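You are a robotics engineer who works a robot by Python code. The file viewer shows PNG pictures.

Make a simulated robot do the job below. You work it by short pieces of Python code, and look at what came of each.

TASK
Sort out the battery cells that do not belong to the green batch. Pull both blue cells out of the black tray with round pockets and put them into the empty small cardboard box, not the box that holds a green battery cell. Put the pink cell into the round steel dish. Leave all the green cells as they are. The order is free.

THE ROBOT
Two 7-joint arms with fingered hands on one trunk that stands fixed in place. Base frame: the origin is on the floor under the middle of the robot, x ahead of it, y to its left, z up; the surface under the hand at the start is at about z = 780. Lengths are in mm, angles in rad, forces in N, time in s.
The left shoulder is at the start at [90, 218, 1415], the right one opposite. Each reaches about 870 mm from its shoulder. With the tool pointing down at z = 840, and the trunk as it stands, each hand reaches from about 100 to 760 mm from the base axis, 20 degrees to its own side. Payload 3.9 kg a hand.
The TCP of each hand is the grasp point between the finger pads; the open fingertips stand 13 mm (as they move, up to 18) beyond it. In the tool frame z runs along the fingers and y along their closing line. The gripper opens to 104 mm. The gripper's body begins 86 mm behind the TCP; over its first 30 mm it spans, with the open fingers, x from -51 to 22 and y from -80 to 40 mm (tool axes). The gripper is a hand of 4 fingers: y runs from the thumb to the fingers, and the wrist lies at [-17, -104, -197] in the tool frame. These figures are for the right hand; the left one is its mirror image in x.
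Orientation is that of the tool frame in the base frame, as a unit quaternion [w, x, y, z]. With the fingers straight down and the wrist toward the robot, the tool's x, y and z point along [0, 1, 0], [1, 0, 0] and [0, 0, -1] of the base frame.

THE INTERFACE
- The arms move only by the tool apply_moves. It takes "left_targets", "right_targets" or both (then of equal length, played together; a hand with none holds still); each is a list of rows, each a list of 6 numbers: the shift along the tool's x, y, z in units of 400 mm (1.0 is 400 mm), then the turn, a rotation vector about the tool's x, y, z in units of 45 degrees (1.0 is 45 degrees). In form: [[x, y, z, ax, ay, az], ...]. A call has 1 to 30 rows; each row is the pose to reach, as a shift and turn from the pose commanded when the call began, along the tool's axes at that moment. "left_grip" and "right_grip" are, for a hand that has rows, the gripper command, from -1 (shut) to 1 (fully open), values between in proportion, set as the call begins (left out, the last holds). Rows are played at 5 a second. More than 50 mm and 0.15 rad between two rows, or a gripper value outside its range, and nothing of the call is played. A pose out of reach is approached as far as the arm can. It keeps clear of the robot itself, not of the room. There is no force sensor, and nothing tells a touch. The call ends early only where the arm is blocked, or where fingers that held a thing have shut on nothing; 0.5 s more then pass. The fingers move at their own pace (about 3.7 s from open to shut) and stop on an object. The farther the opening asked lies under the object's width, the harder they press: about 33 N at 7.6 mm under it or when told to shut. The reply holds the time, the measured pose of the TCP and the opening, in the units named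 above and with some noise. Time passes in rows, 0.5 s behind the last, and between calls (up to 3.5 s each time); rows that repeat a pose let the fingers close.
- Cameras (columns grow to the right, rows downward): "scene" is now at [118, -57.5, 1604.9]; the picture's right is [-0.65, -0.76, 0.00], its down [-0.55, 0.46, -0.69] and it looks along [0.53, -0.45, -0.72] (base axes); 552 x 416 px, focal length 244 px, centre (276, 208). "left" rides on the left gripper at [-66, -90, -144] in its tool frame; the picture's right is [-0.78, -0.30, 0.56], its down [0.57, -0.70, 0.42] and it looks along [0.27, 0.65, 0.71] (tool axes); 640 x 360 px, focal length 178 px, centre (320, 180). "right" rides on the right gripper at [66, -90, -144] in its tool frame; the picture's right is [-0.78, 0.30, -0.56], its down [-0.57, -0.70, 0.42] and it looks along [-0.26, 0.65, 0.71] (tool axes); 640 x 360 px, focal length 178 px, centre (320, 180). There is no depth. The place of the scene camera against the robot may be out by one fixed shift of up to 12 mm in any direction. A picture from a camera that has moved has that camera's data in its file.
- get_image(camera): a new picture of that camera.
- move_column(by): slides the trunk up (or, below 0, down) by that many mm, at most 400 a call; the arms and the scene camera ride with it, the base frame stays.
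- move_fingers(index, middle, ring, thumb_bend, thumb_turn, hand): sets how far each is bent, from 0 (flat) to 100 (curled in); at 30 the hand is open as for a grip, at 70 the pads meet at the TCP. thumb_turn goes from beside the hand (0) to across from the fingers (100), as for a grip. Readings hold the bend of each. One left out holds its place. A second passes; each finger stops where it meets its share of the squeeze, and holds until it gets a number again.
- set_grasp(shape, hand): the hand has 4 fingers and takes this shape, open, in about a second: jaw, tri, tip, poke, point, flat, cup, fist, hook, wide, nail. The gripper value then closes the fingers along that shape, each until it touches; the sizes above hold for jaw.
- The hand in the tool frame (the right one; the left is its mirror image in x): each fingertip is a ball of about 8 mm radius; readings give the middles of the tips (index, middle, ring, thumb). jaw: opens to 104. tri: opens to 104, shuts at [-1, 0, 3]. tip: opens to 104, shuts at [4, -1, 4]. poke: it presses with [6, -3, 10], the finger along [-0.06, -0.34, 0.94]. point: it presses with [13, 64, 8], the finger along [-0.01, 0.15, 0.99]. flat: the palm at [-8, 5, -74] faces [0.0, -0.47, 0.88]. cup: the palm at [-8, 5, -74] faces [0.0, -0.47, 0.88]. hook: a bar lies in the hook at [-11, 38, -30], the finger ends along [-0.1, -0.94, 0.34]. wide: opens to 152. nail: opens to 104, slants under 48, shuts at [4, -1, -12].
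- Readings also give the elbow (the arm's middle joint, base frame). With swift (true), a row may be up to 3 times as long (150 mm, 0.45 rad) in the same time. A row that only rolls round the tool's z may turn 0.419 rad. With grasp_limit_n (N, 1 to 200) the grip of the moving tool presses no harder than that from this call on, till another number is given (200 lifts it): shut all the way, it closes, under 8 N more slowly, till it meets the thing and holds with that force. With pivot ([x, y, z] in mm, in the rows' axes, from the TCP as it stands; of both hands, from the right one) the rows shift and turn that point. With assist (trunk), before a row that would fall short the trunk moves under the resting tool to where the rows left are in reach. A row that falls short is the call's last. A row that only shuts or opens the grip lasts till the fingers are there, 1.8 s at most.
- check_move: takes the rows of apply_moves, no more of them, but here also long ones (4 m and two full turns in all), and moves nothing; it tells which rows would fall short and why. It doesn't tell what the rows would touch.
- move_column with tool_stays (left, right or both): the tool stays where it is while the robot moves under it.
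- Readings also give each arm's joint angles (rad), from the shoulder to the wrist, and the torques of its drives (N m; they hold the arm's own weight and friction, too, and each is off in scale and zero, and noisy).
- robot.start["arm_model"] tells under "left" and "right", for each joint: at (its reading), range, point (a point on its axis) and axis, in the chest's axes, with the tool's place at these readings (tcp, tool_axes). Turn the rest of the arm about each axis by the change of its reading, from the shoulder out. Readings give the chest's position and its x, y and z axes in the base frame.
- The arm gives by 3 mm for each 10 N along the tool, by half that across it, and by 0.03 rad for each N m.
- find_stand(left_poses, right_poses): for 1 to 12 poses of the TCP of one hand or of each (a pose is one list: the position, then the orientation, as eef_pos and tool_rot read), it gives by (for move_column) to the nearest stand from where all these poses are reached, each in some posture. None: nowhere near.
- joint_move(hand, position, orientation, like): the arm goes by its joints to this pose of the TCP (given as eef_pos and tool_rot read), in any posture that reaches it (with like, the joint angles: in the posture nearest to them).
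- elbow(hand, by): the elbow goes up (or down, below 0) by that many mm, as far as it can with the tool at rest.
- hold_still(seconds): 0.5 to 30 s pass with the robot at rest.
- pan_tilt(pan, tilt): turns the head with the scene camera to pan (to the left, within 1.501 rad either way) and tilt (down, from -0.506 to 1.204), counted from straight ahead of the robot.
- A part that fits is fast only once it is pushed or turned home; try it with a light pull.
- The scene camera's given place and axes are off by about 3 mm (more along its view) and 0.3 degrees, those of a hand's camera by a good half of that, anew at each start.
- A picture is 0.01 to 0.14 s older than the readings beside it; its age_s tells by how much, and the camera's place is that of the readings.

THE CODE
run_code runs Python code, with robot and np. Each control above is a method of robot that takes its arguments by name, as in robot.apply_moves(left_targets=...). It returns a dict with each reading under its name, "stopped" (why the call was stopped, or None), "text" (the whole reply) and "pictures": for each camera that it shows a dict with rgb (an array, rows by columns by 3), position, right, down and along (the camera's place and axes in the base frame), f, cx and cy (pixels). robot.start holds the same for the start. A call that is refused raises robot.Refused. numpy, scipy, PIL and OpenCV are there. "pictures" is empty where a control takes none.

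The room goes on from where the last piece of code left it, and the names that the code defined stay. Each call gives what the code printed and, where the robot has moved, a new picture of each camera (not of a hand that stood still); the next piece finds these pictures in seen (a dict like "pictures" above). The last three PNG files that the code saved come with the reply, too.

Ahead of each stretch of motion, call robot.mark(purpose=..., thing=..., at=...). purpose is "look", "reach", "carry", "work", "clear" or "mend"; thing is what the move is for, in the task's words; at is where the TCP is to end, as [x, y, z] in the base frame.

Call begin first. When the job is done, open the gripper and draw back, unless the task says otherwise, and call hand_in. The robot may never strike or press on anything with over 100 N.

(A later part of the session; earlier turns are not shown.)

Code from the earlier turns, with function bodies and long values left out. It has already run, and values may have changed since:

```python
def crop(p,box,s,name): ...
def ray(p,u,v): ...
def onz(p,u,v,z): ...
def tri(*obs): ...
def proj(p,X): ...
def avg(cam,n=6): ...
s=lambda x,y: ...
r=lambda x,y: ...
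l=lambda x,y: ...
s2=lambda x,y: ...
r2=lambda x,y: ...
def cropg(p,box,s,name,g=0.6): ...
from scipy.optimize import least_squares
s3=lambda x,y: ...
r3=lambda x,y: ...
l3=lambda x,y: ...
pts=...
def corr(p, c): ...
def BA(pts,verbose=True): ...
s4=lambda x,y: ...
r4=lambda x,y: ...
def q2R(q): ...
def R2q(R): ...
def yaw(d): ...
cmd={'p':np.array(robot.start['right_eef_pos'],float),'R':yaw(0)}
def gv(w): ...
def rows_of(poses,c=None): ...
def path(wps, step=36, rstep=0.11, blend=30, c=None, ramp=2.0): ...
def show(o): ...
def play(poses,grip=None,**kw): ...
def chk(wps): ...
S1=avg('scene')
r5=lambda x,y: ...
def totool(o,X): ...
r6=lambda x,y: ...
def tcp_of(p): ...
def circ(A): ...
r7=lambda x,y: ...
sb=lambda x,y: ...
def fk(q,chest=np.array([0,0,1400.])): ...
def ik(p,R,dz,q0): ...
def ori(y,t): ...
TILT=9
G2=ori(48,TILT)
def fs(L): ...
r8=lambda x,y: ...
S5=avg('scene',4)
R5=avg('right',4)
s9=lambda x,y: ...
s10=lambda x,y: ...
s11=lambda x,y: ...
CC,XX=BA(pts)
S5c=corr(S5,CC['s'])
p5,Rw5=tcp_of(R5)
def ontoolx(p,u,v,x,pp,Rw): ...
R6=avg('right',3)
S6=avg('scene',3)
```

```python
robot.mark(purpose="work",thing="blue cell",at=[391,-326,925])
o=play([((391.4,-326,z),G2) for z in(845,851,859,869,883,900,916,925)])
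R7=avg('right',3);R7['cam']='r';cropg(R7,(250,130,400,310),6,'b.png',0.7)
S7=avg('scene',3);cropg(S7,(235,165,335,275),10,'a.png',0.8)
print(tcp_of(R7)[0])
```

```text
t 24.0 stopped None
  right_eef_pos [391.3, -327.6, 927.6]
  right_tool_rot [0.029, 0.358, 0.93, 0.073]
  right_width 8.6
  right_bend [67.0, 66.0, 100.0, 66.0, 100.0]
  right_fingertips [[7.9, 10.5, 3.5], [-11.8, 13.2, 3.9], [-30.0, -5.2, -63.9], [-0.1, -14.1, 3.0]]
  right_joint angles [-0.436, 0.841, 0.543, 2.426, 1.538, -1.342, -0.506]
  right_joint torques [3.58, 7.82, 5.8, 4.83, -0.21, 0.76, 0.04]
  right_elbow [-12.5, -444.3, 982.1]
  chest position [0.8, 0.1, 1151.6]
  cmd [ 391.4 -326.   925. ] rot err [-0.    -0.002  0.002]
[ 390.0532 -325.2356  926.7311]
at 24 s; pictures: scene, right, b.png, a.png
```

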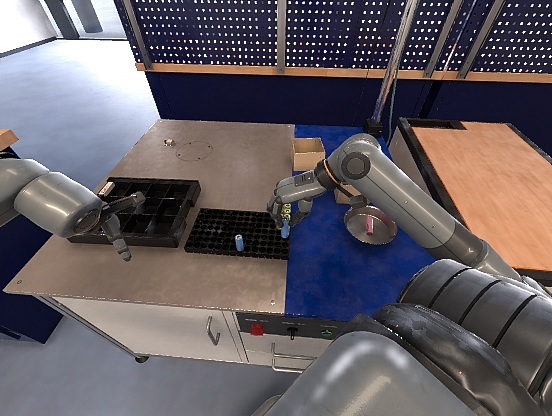

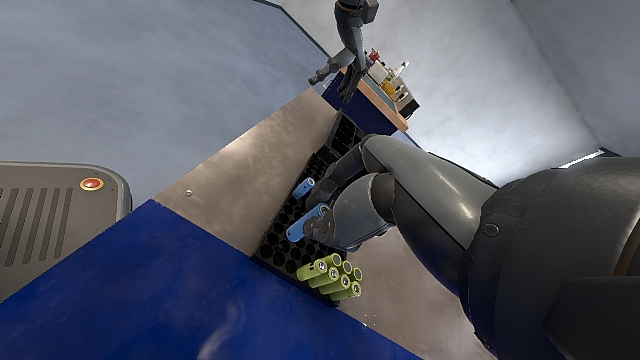

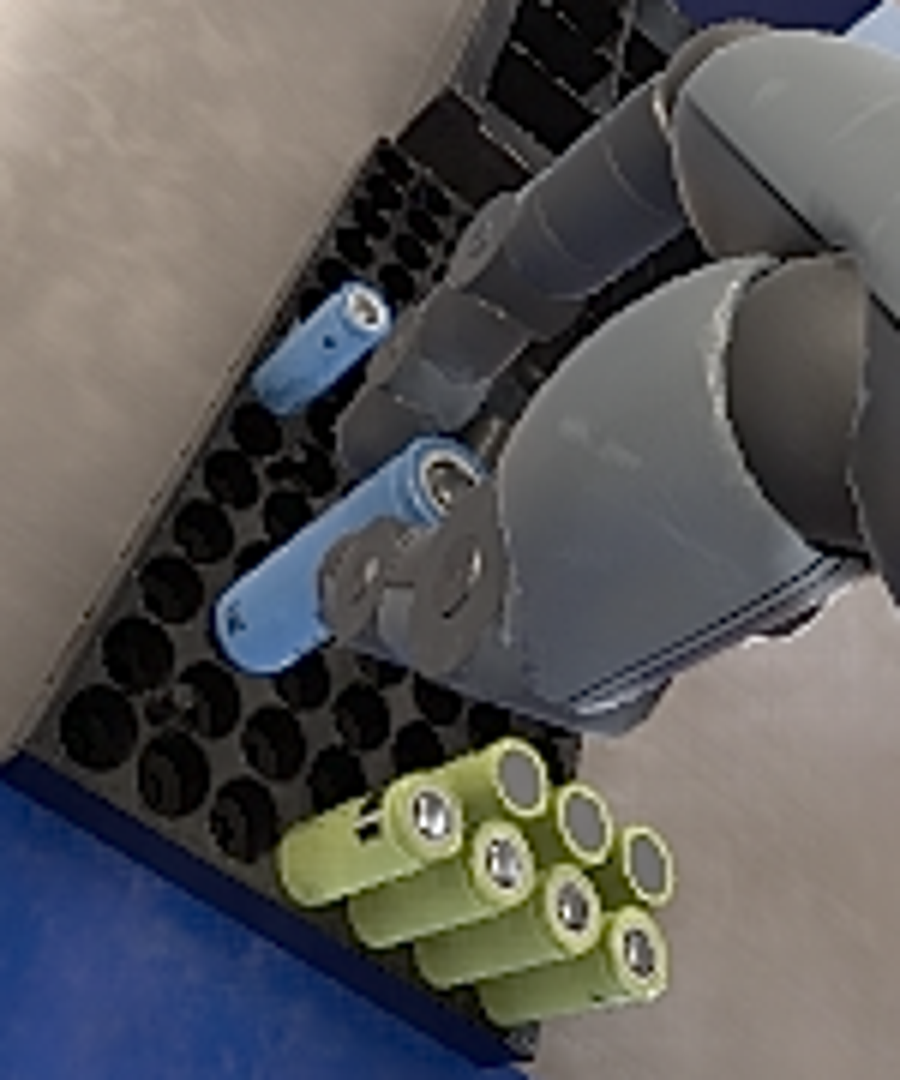

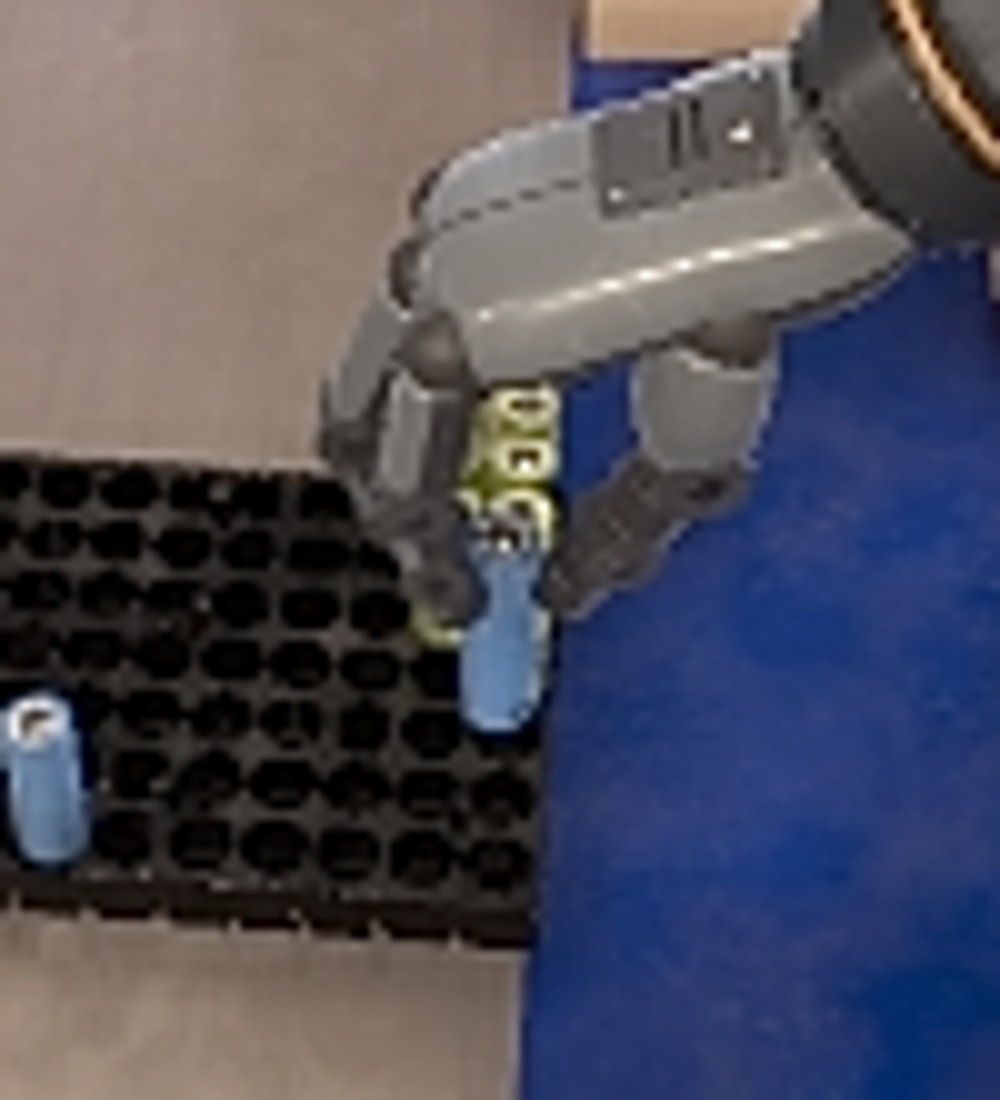

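```python
pts['C_B1'].append((R7,250+366/6,130+310/6));pts['C_G1'].append((R7,250+433/6,130+815/6));pts['C_G4'].append((R7,250+639/6,130+953/6))
pts['C_G1'].append((R6,250+841/7,130+819/7))
GB=ori(-38,TILT)
ps=path([((450,-397,940),ori(30,TILT)),((684,-676,935),GB)],step=34,rstep=0.11,blend=30)
c=robot.check_move(right_targets=rows_of(ps));print(len(ps),c['text'])
if 'every row' in c['text']:
    robot.mark(purpose="carry",thing="blue cell",at=[684,-676,842])
    o=play(ps)
    R8=avg('right',4);R8['cam']='r';cropg(R8,(220,150,420,350),6,'b.png',0.7)
    S8=avg('scene',4);S8['cam']='s';cropg(S8,(275,95,355,185),12,'a.png',0.8)
    print(tcp_of(R8)[0])
```

```text
16 every row is in reach
right fingertips at the last pose, as now bent (base frame): [[698.0, -677.0, 933.0], [688.0, -693.0, 934.0], [654.0, -691.0, 998.0], [673.0, -668.0, 930.0]]
t 27.7 stopped None
  right_eef_pos [681.5, -676.4, 934.8]
  right_tool_rot [0.071, 0.895, 0.439, 0.035]
  right_width 7.9
  right_bend [68.0, 67.0, 100.0, 67.0, 100.0]
  right_fingertips [[7.7, 9.7, 4.1], [-11.5, 13.2, 4.0], [-30.0, -5.2, -63.9], [-0.1, -14.1, 3.0]]
  right_joint angles [0.773, 0.948, -0.166, 0.799, 0.552, -0.96, 0.429]
  right_joint torques [14.59, 12.64, 4.1, 8.22, -0.89, 1.02, 0.12]
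  right_elbow [268.6, -429.7, 1067.4]
  chest position [0.8, -0.1, 1151.6]
  cmd [ 684. -676.  935.] rot err [-0.001  0.001 -0.004]
[ 681.2892 -674.923   934.6655]
at 28 s; pictures: scene, right, b.png, a.png
```

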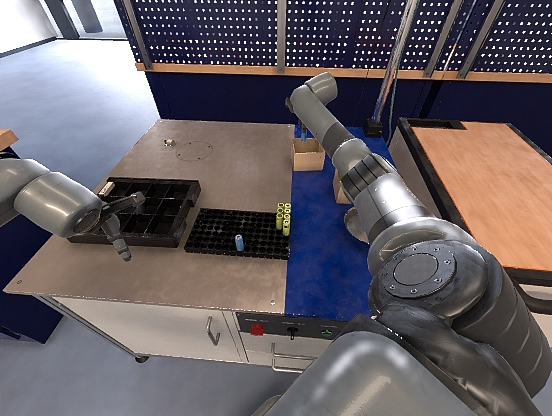

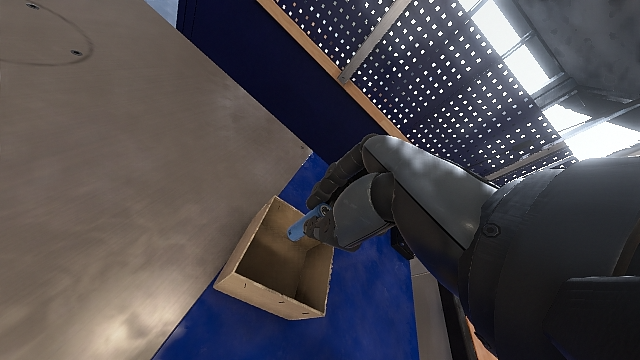

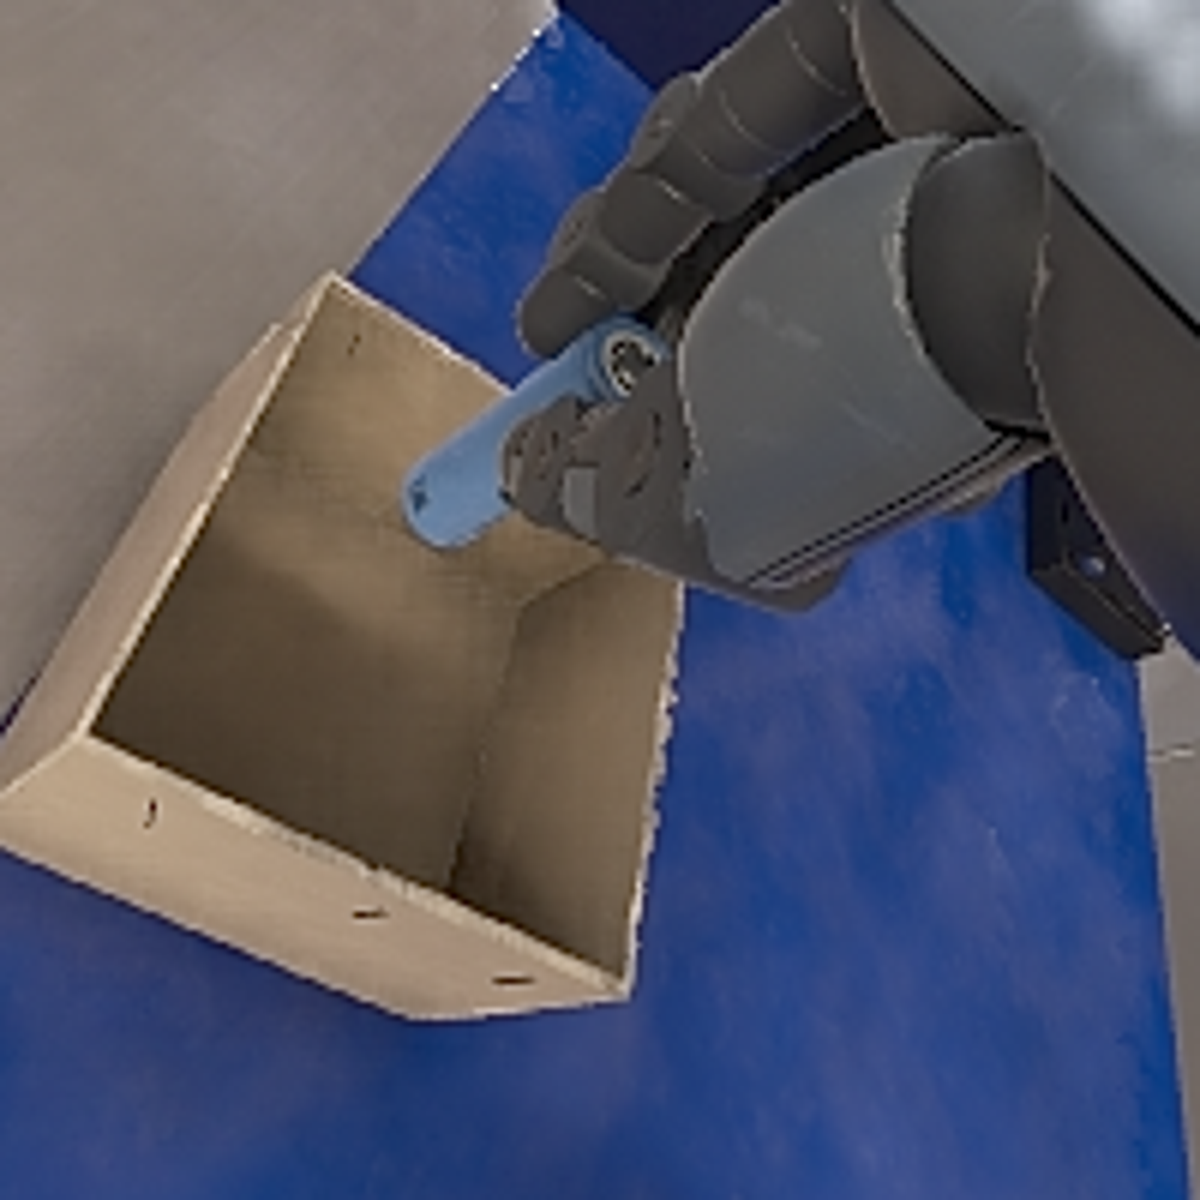

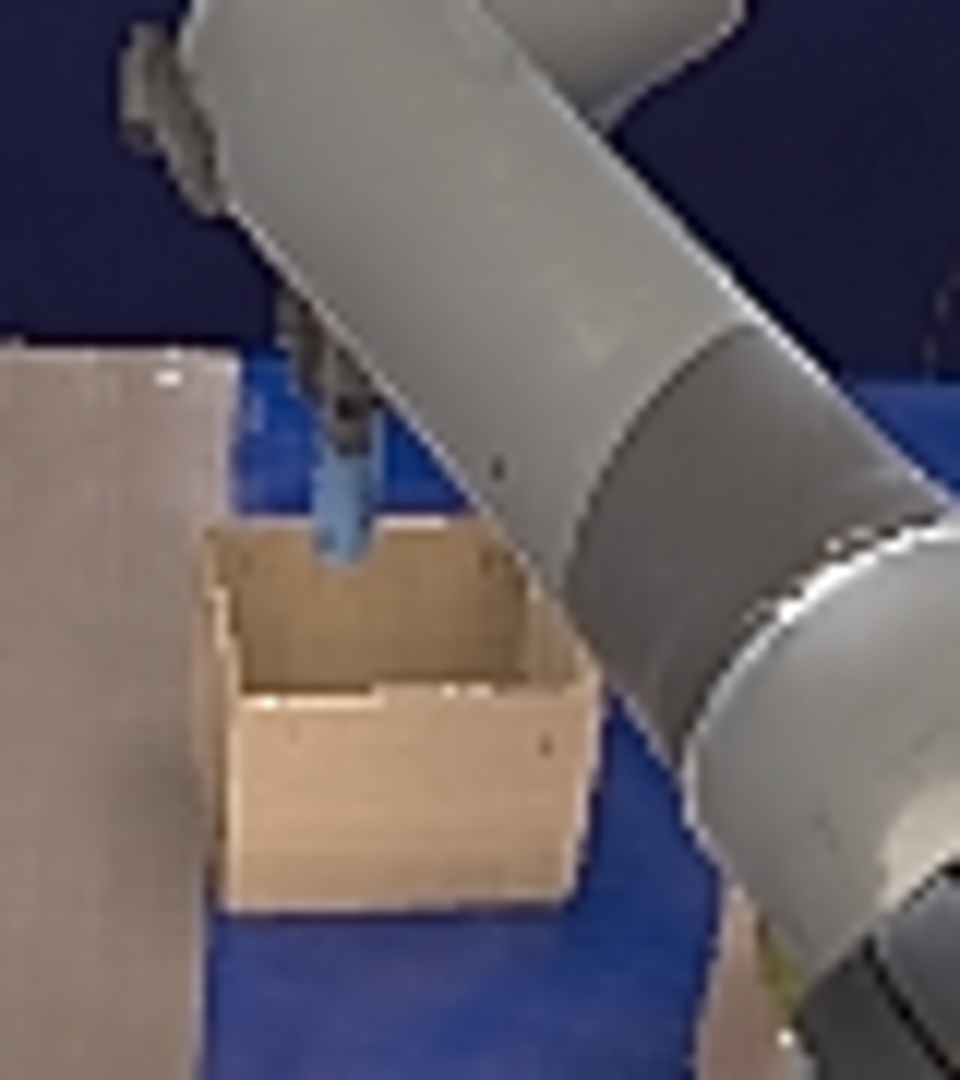

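```python
r9=lambda x,y:(R8,220+x/6,150+y/6)
pts['X_FL'].append(r9(332,272));pts['X_NL'].append(r9(84,738));pts['X_NR'].append(r9(628,997));pts['X_bR'].append(r9(412,1020))
CC,XX=BA(pts,False)
for k in XX:
    if k[0] in 'XC':print(k,XX[k].round(1))
R8c=corr(R8,CC['r']);S8c=corr(S8,CC['s']);p8,Rw8=tcp_of(R8)
FL,NL,NR=XX['X_FL'],XX['X_NL'],XX['X_NR'];FR=FL+NR-NL;BC=(FL+NR)/2
fw=(FL-NL);fw[2]=0;D=np.linalg.norm(fw);fw/=D;lf=(NL-NR);lf[2]=0;Wd=np.linalg.norm(lf);lf/=Wd
print('centre',BC,'D',D,'W',Wd,np.degrees(np.arctan2(fw[1],fw[0])),np.degrees(np.arctan2(lf[1],lf[0])))
inbox=lambda X:np.array([(X-BC)@fw,(X-BC)@lf,X[2]]).round(1)
print('tcp',inbox(p8),inbox(np.array(o['right_eef_pos'])))
for z in(780,784,788,792): print(z,'floor corner',inbox(onz(R8c,*r9(522,605)[1:],z)),'floor edge',inbox(onz(R8c,*r9(452,880)[1:],z)))
print('inner rim',inbox(onz(R8c,*r9(91,733)[1:],BC[2])),inbox(onz(R8c,*r9(622,980)[1:],BC[2])))
# cell silhouette fit
def cyl(top,ax,L=65,r=9.2,n=40):
    ax=ax/np.linalg.norm(ax);a=np.cross(ax,[1,0,0]);a/=np.linalg.norm(a);b=np.cross(ax,a);th=np.linspace(0,2*np.pi,n)
    ring=r*(np.outer(np.cos(th),a)+np.outer(np.sin(th),b));return np.vstack([top+ring,top+ax*L+ring])
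import cv2
def sil_res(X,p,uv):
    h=cv2.convexHull((proj(p,X)*100).astype(np.float32));return [cv2.pointPolygonTest(h,(float(u*100),float(v*100)),True)/100 for u,v in uv]
hp=[r9(*q)[1:] for q in[(590,330),(500,400),(430,456),(402,497),(412,532),(445,549),(470,540),(505,514),(625,316),(660,338)]]
sp=[(275+x/12,95+y/12) for x,y in[(315,470),(314,540),(343,569),(372,540),(375,470)]]
def f(x):
    top=x[:3];ax=np.array([x[3],x[4],-1]);X=cyl(top,ax)
    return np.r_[sil_res(X,R8c,hp),np.array(sil_res(X,S8c,sp))*.5,proj(R8c,top)-r9(630,360)[1:],(top[2]-p8[2]-6.3)*.5]
sol=least_squares(f,np.r_[p8+[0,0,6],0,0],diff_step=None,jac=lambda x:np.array([(f(x+h)-f(x-h))/(2*h.sum()) for h in np.diag([.2,.2,.2,.005,.005])]).T)
top=sol.x[:3];ax=np.r_[sol.x[3:],-1];ax/=np.linalg.norm(ax)
print('top',inbox(top),'bottom',inbox(top+65*ax),'lean fw/left',np.degrees(ax@fw),np.degrees(ax@lf),sol.fun.round(2))
```

```text
C_B1 [ 478.1 -241.   849. ]
C_B2 [ 391.  -326.6  848.5]
C_G1 [ 435.6 -373.   848.7]
C_G4 [ 480.5 -418.8  848.8]
C_G5 [ 465.9 -373.5  848.6]
X_FL [ 743.9 -680.5  855.1]
X_FR [ 672.9 -771.1  856.3]
X_NR [ 587.8 -702.9  860.9]
X_NL [ 656.3 -614.3  860.9]
X_bL [ 659.2 -615.6  776.4]
X_bR [ 587.9 -703.6  777.7]
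centre [ 665.8418 -691.6888  857.9651] D 109.72814411952666 W 112.064151031998 -37.10477552248513 52.30179962513289
tcp [  2.2  22.7 934.7] [  3.3  21.7 934.8]
780 floor corner [ 47.7 -54.3 780. ] floor edge [-26.3 -56.1 780. ]
784 floor corner [ 45.5 -52.3 784. ] floor edge [-27.5 -54.1 784. ]
788 floor corner [ 43.2 -50.2 788. ] floor edge [-28.7 -52.  788. ]
792 floor corner [ 41.  -48.2 792. ] floor edge [-29.9 -50.  792. ]
inner rim [-52.5  54.2 858. ] [-52.5 -56.8 858. ]
top [  3.8  19.4 940.5] bottom [  4.6  17.6 875.5] lean fw/left 0.6930162736365575 -1.6173086826710117 [ 0.59  0.27  0.23  0.19 -0.2  -0.    0.11  0.49  0.24 -0.05 -0.09  0.02 -0.15 -0.    0.07  0.42  0.61 -0.24]
at 28 s; pictures: none, as the robot has not moved
```

```python
robot.mark(purpose="carry",thing="blue cell",at=[686,-676,841])
o=play([((686.5,-676.2,z),GB) for z in(928,913,895,877,862,851,844.5,841)])
R9=avg('right',4);R9['cam']='r';cropg(R9,(220,120,420,320),6,'b.png',0.6)
S9=avg('scene',4);S9['cam']='s';cropg(S9,(275,95,355,185),12,'a.png',0.8)
print(tcp_of(R9)[0],inbox(tcp_of(R9)[0]))
```

```text
t 29.5 stopped None
  right_eef_pos [686.4, -675.6, 840.2]
  right_tool_rot [0.071, 0.897, 0.435, 0.034]
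  right_width 7.9
  right_bend [68.0, 67.0, 100.0, 67.0, 100.0]
  right_fingertips [[7.7, 9.7, 4.1], [-11.5, 13.2, 4.0], [-30.0, -5.2, -63.9], [1.3, -14.2, 2.2]]
  right_joint angles [0.819, 0.831, -0.239, 0.511, 0.532, -0.712, 0.414]
  right_joint torques [15.25, 12.03, 2.59, 8.28, -0.86, 0.96, 0.14]
  right_elbow [291.5, -402.4, 1052.6]
  chest position [1.0, 0.0, 1151.6]
  cmd [ 686.5 -676.2  841. ] rot err [-0.001 -0.001  0.004]
[ 684.8385 -674.7521  840.826 ] [  4.9  25.  840.8]
at 30 s; pictures: scene, right, b.png, a.png
```

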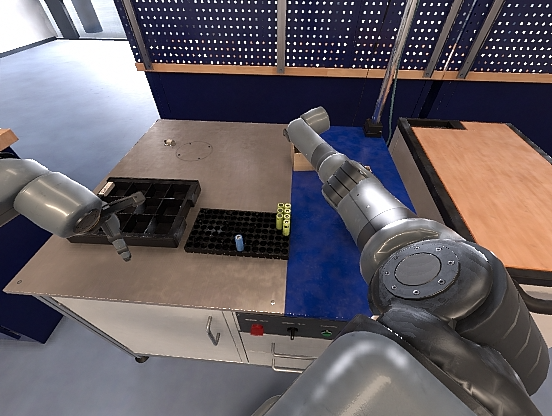

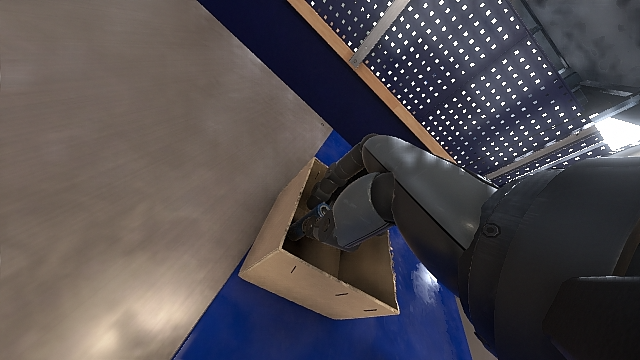

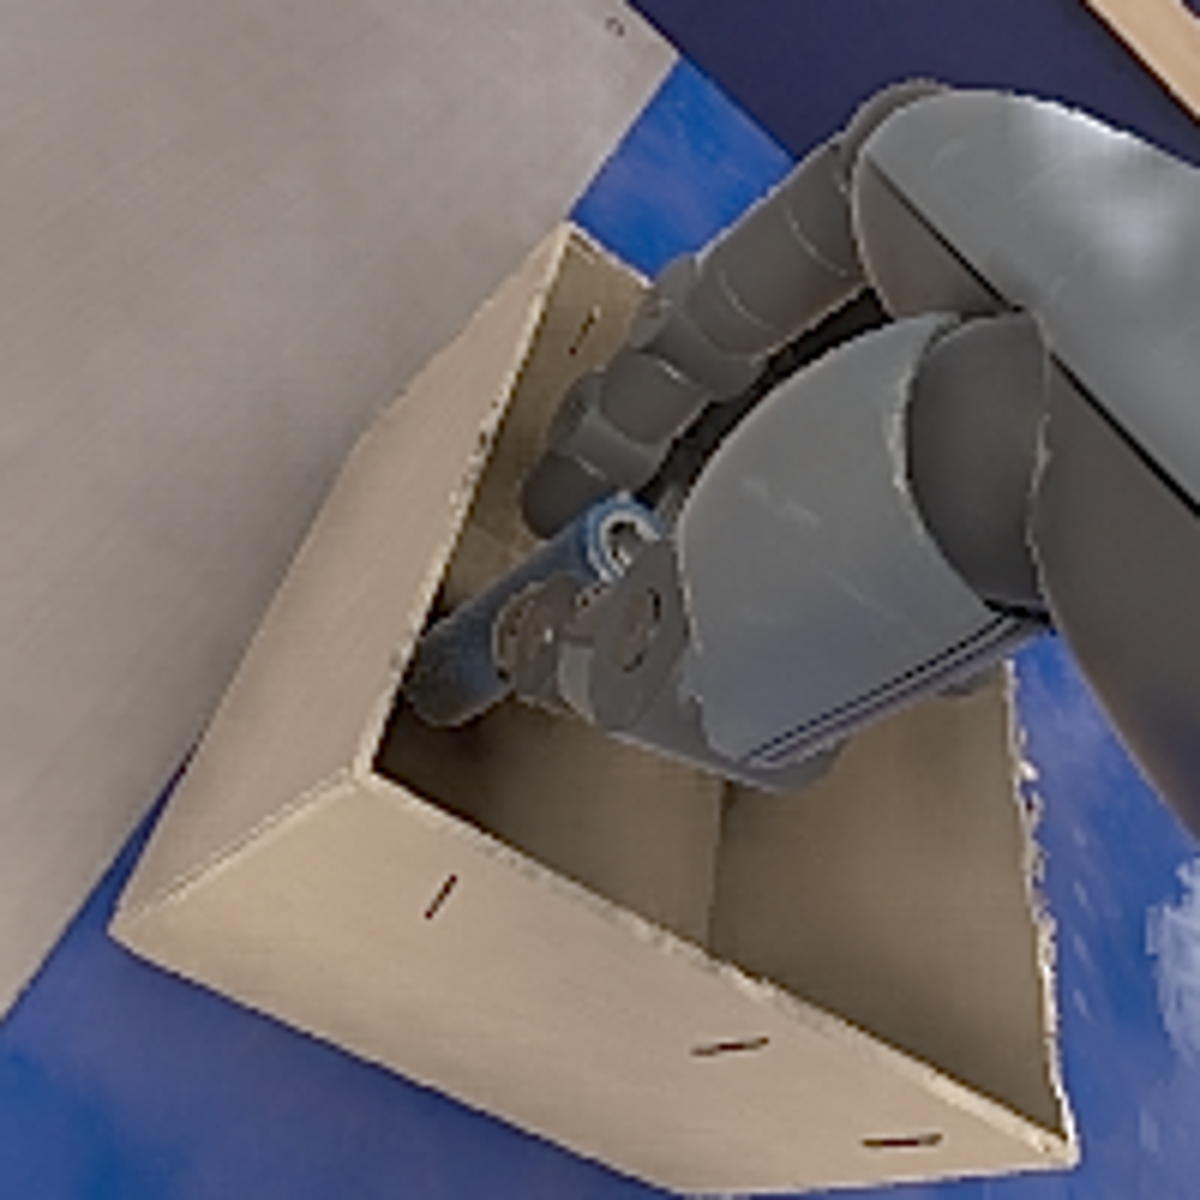

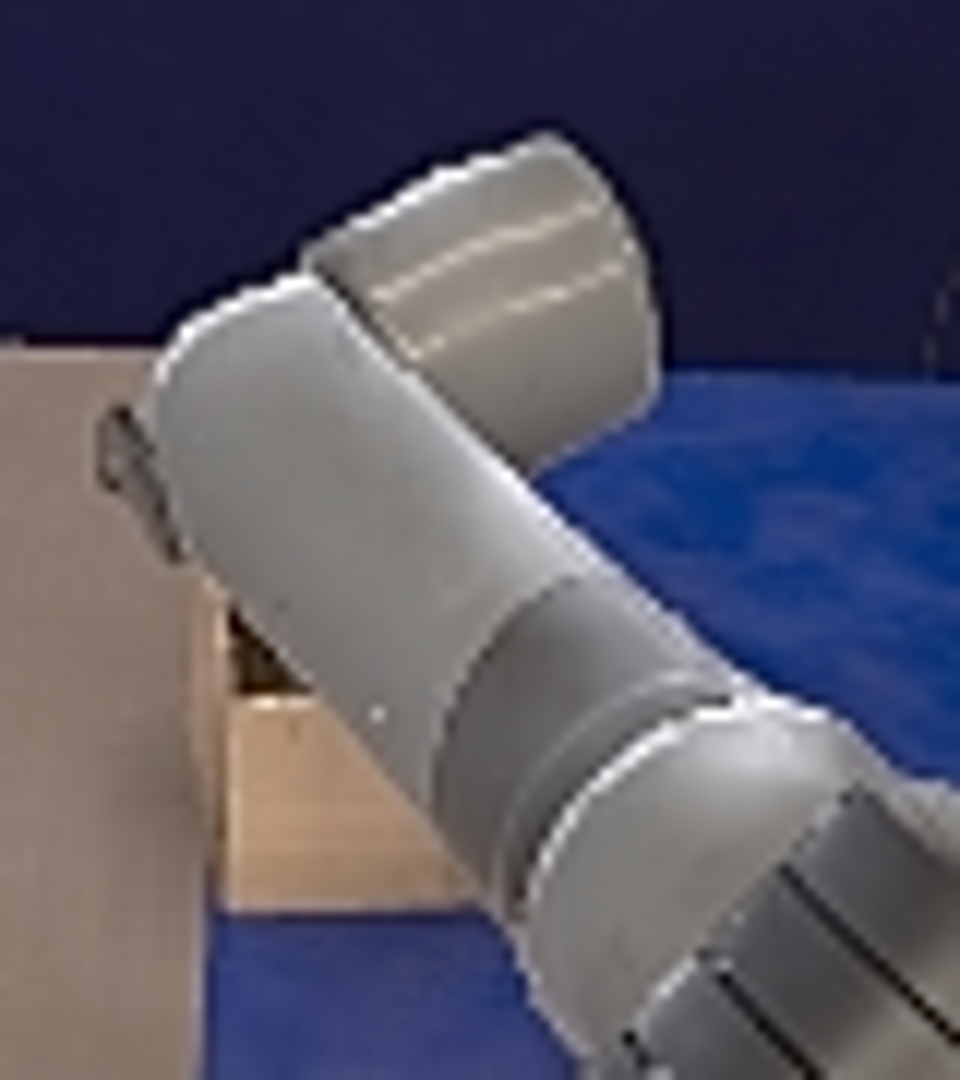

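```python
robot.mark(purpose="clear",thing="blue cell",at=[686,-676,900])
o=play([((686.5,-676.2,z),GB) for z in(841,841,841,841,846,858,875,891,900)],grip=gv(28))
R10=avg('right',4);R10['cam']='r';cropg(R10,(220,140,420,340),6,'b.png',0.6)
```

```text
t 32.8 stopped None
  right_eef_pos [686.2, -679.0, 901.0]
  right_tool_rot [0.071, 0.897, 0.435, 0.033]
  right_width 29.2
  right_bend [59.0, 59.0, 95.0, 58.0, 100.0]
  right_fingertips [[8.5, 21.4, 3.6], [-11.2, 21.4, 3.8], [-29.9, -6.9, -53.5], [0.1, -23.0, 3.1]]
  right_joint angles [0.796, 0.899, -0.183, 0.689, 0.524, -0.873, 0.424]
  right_joint torques [15.28, 11.76, 3.18, 7.82, -0.74, 0.96, 0.02]
  right_elbow [277.5, -416.1, 1060.8]
  chest position [0.8, 0.0, 1151.6]
  cmd [ 686.5 -676.2  900. ] rot err [ 0.    -0.003  0.004]
at 33 s; pictures: scene, right, b.png
```

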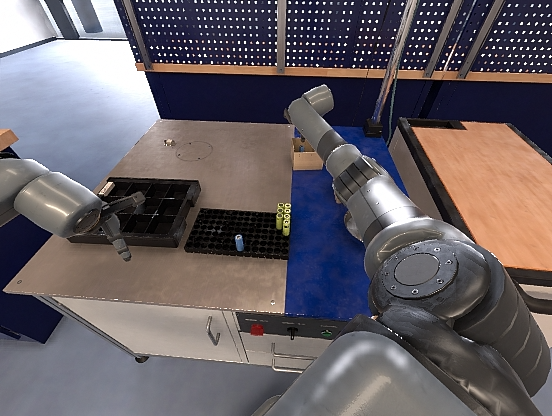

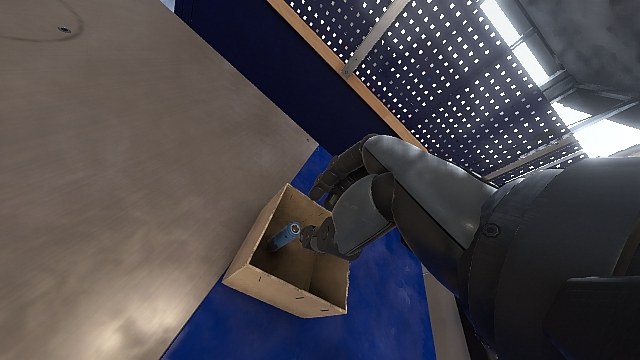

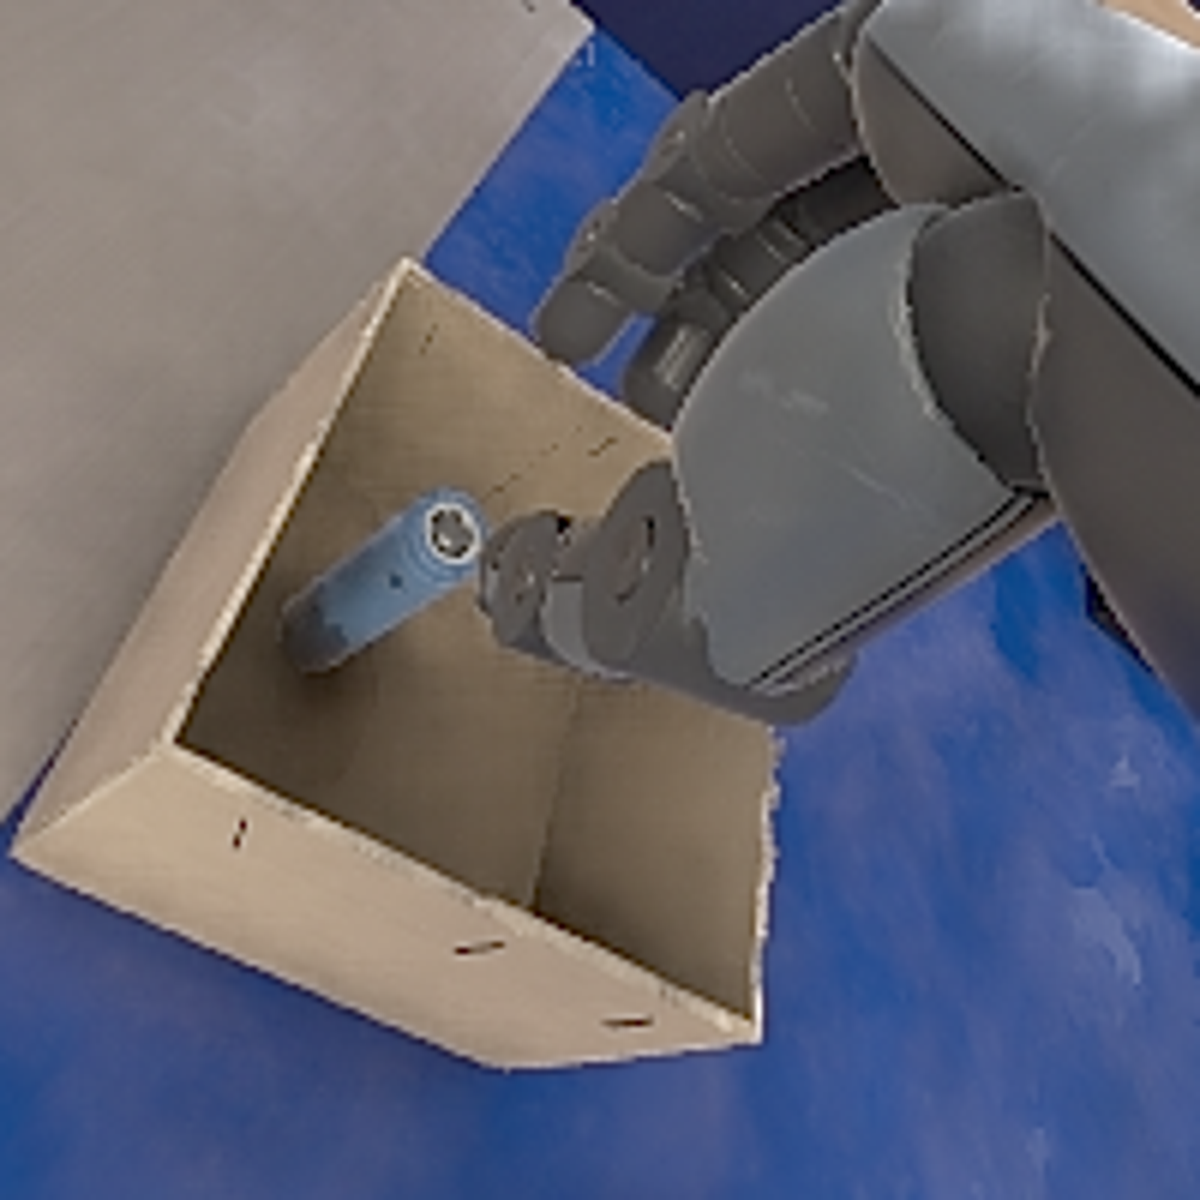

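```python
R10c=corr(R10,CC['r'])
print('cell A',inbox(onz(R10c,220+450/6,140+533/6,847)))
G1=ori(32,TILT)
ps=path([((560,-410,902),ori(8,TILT)),((479,-241,882),G1)],step=36,rstep=0.11,blend=40)
c=robot.check_move(right_targets=rows_of(ps+[((479,-241,842),G1),((479,-241,925),G1)]));print(len(ps),c['text'])
if 'every row' in c['text']:
    robot.mark(purpose="reach",thing="second blue cell",at=[479,-241,843])
    o=play(ps,grip=gv(40))
    R11=avg('right',4);R11['cam']='r';cropg(R11,(250,150,400,310),7,'b.png',0.7)
    S11=avg('scene',4);S11['cam']='s';cropg(S11,(200,125,340,265),8,'a.png',0.8)
    print(tcp_of(R11)[0])
```

```text
cell A [ 13.4  20.9 847. ]
16 every row is in reach
right fingertips at the last pose, as now bent (base frame): [[493.0, -222.0, 925.0], [504.0, -239.0, 925.0], [482.0, -275.0, 978.0], [460.0, -253.0, 919.0]]
t 36.4 stopped None
  right_eef_pos [479.6, -241.0, 881.6]
  right_tool_rot [0.038, 0.483, 0.872, 0.068]
  right_width 40.5
  right_bend [54.0, 55.0, 95.0, 54.0, 100.0]
  right_fingertips [[8.4, 28.1, 3.8], [-11.1, 28.3, 3.6], [-29.9, -6.9, -53.5], [-0.2, -27.7, 3.1]]
  right_joint angles [-0.162, 0.935, -0.065, 2.382, 0.887, -1.059, 0.093]
  right_joint torques [5.69, 5.86, 6.37, 6.8, -0.61, 1.01, 0.06]
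  right_elbow [57.9, -454.3, 975.5]
  chest position [0.8, 0.1, 1151.5]
  cmd [ 479. -241.  882.] rot err [ 0.001 -0.    -0.001]
[ 476.622  -240.4223  882.1289]
at 36 s; pictures: scene, right, b.png, a.png
```

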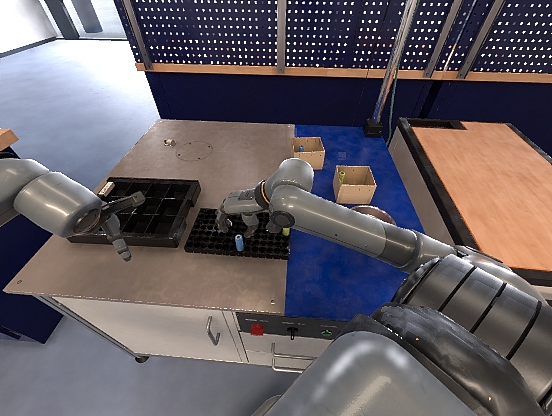

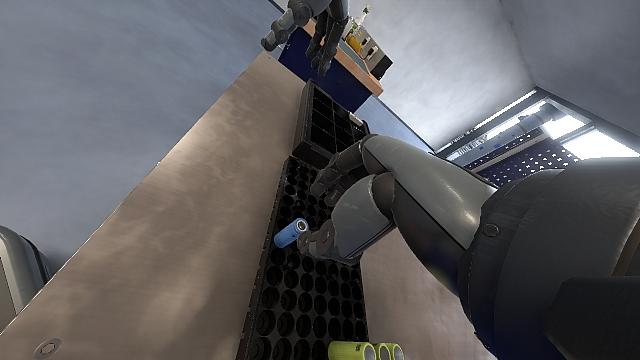

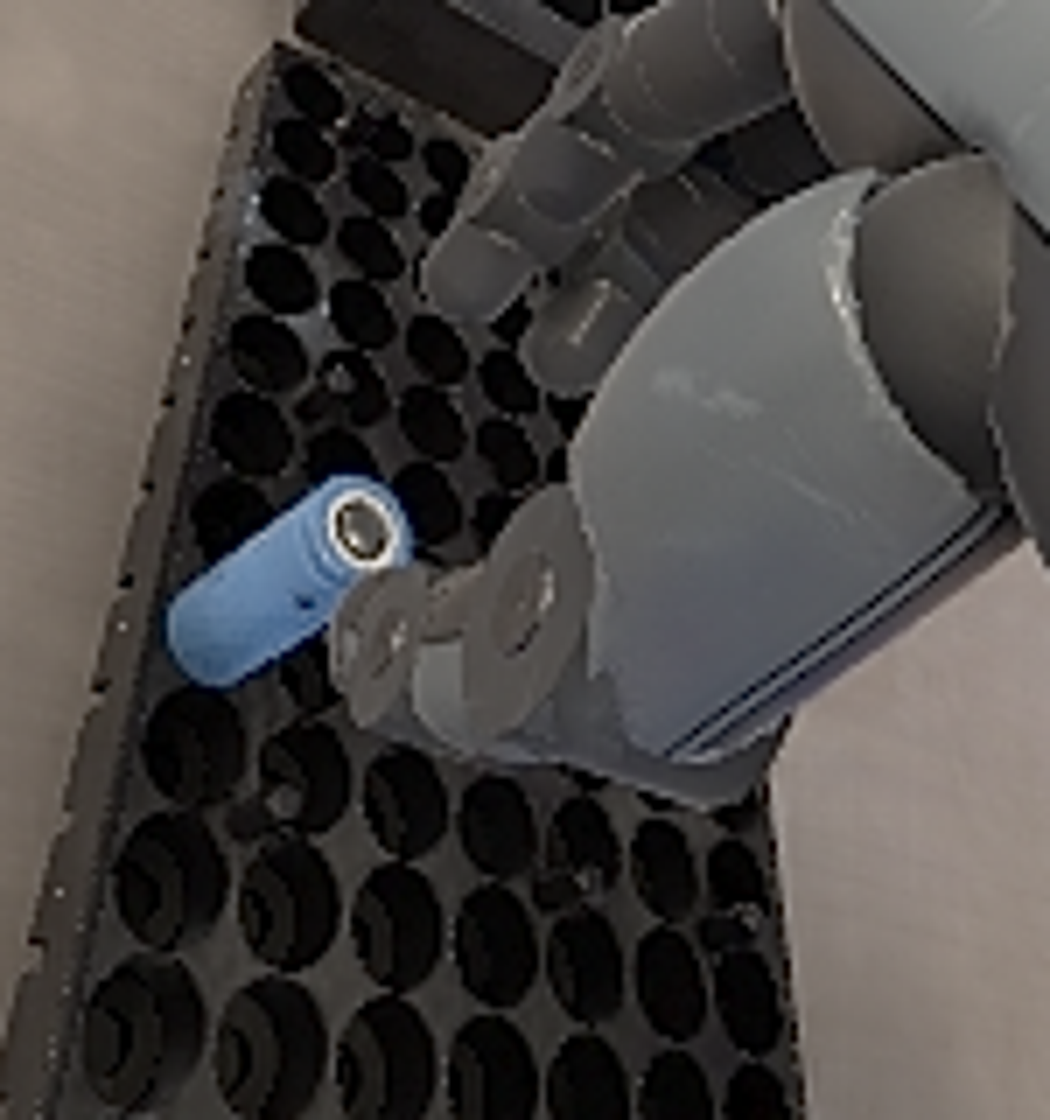

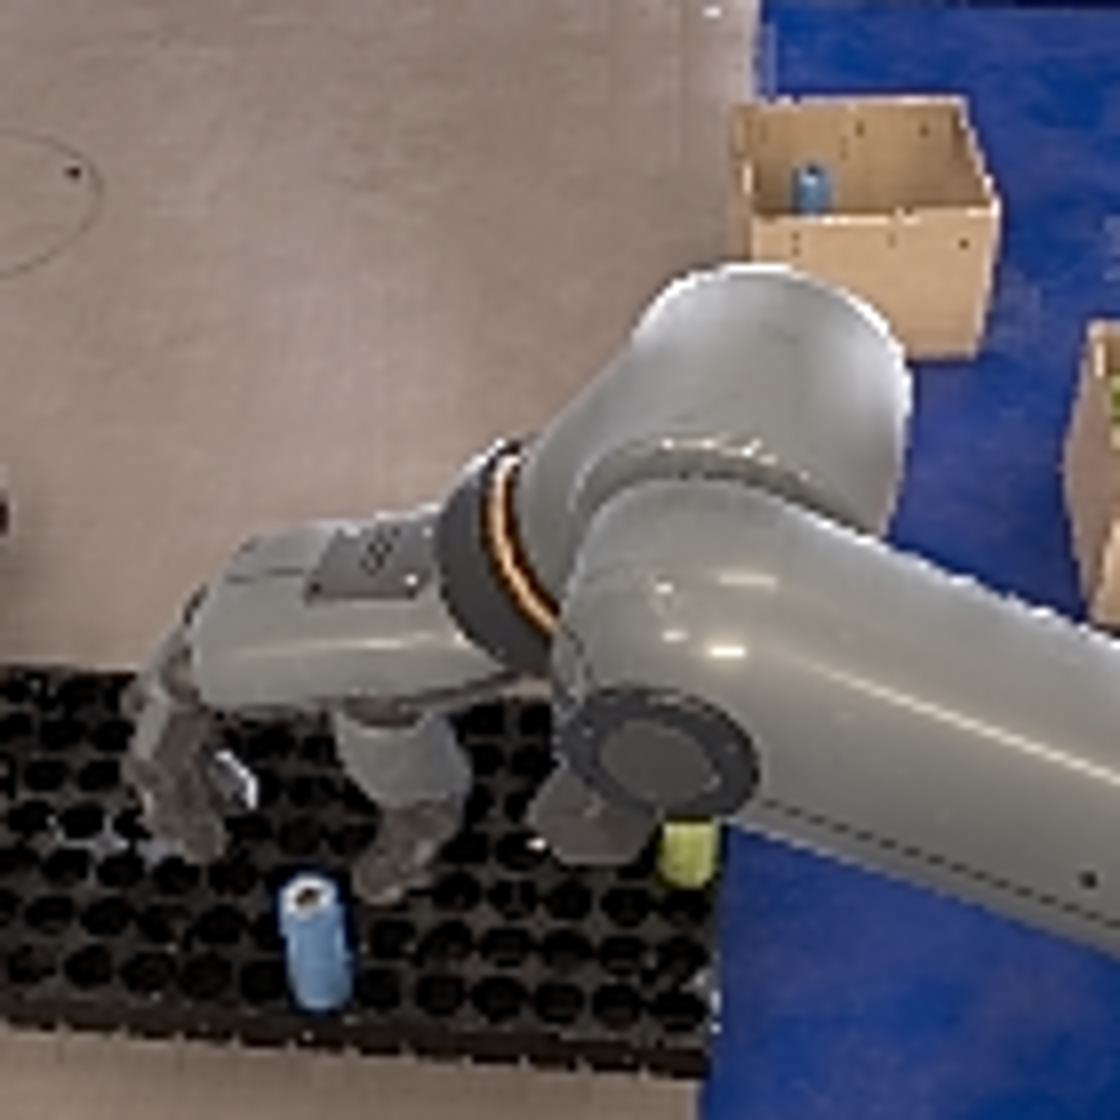

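```python
p11,Rw11=tcp_of(R11)
B1=onz(corr(R11,CC['r']),250+361/7,150+529/7,848.8)
print(B1,XX['C_B1'])
print('cellA',inbox(tri((R10c,220+450/6,140+533/6),(corr(S11,CC['s']),200+812/8,125+174/8))[0]))
want=(B1*2+XX['C_B1'])/3+yaw(32).apply([1.8,0,0]);want[2]=843.0
tg=cmd['p']+want-p11;print(tg)
assert np.linalg.norm(tg[:2]-[479,-241])<4
robot.mark(purpose="reach",thing="second blue cell",at=[float(x) for x in tg.round()])
o=play(path([(tg,G1)],step=16))
o=play([(cmd['p'],cmd['R'])],grip=-1,grasp_limit_n=16)
R12=avg('right',3);R12['cam']='r';cropg(R12,(250,130,400,290),7,'b.png',0.7)
print(tcp_of(R12)[0])
```

```text
[ 477.0198 -241.077   848.8   ] [ 478.1047 -240.9863  849.0287]
cellA [ 15.   20.8 843.9]
[ 478.8056 -240.098   842.8711]
t 37.7 stopped None
  right_eef_pos [479.2, -239.6, 843.7]
  right_tool_rot [0.039, 0.484, 0.871, 0.067]
  right_width 40.5
  right_bend [54.0, 55.0, 95.0, 54.0, 100.0]
  right_fingertips [[8.4, 28.1, 3.8], [-11.1, 28.3, 3.6], [-29.9, -6.9, -53.5], [-0.2, -27.7, 3.1]]
  right_joint angles [-0.188, 0.899, -0.138, 2.327, 0.817, -0.984, 0.056]
  right_joint torques [5.34, 5.6, 5.75, 8.28, -0.71, 1.03, 0.08]
  right_elbow [49.4, -445.8, 965.2]
  chest position [0.8, 0.1, 1151.5]
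  cmd [ 478.8 -240.1  842.9] rot err [ 0.002 -0.003  0.002]
t 39.8 stopped None
  right_eef_pos [478.9, -239.5, 843.7]
  right_tool_rot [0.038, 0.484, 0.871, 0.067]
  right_width 11.4
  right_bend [70.0, 68.0, 98.0, 63.0, 100.0]
  right_fingertips [[8.1, 8.4, 3.7], [-10.4, 10.3, 2.7], [-29.2, -6.7, -59.1], [-0.1, -16.4, 1.4]]
  right_joint angles [-0.188, 0.899, -0.138, 2.328, 0.817, -0.986, 0.058]
  right_joint torques [6.05, 5.7, 6.24, 8.02, -0.7, 1.02, 0.07]
  right_elbow [49.4, -445.8, 965.2]
  chest position [0.7, 0.1, 1151.5]
  cmd [ 478.8 -240.1  842.9] rot err [ 0.003 -0.002  0.002]
[ 477.6512 -239.9024  844.3587]
at 40 s; pictures: scene, right, b.png
```

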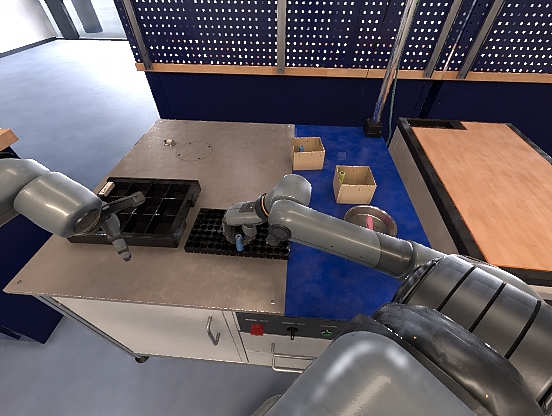

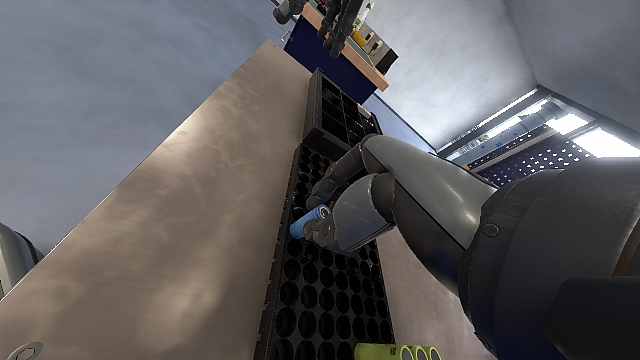

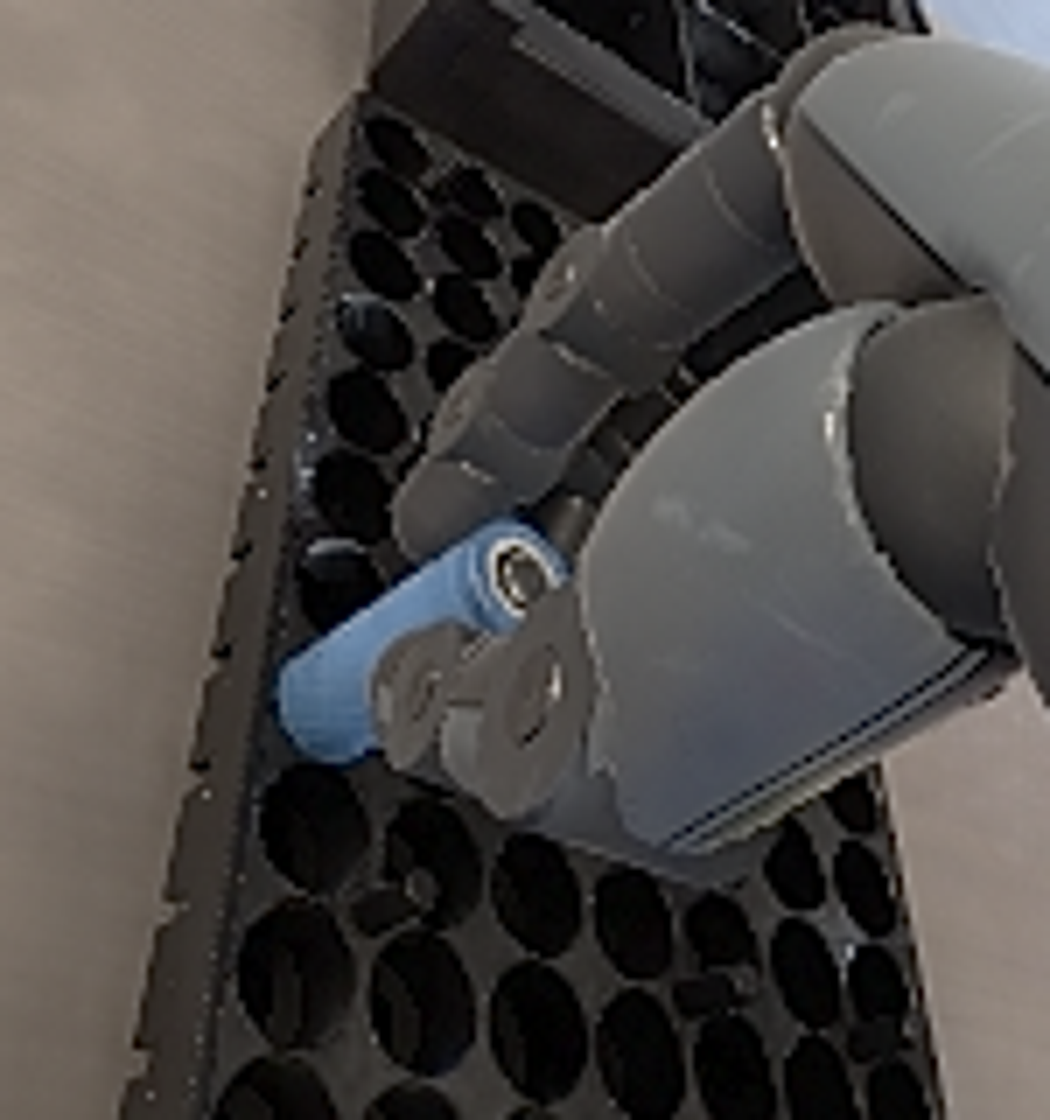

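```python
robot.mark(purpose="work",thing="second blue cell",at=[479,-240,925])
o=play([((tg[0],tg[1],z),G1) for z in(846,852,860,870,884,901,916,925)])
R13=avg('right',3);R13['cam']='r';cropg(R13,(250,130,400,310),6,'b.png',0.7)
S13=avg('scene',3);cropg(S13,(190,165,300,275),9,'a.png',0.8)
```

```text
t 41.9 stopped None
  right_eef_pos [479.3, -240.9, 927.2]
  right_tool_rot [0.039, 0.484, 0.871, 0.067]
  right_width 9.0
  right_bend [70.0, 68.0, 100.0, 64.0, 100.0]
  right_fingertips [[6.8, 9.2, 4.5], [-10.4, 10.3, 2.7], [-29.6, -3.9, -64.3], [0.3, -15.9, 2.6]]
  right_joint angles [-0.11, 0.983, 0.019, 2.429, 0.983, -1.145, 0.145]
  right_joint torques [6.09, 7.03, 6.46, 5.96, -0.67, 0.96, 0.03]
  right_elbow [74.8, -463.9, 990.6]
  chest position [0.9, 0.1, 1151.5]
  cmd [ 478.8 -240.1  925. ] rot err [ 0.002 -0.003  0.002]
at 42 s; pictures: scene, right, b.png, a.png
```

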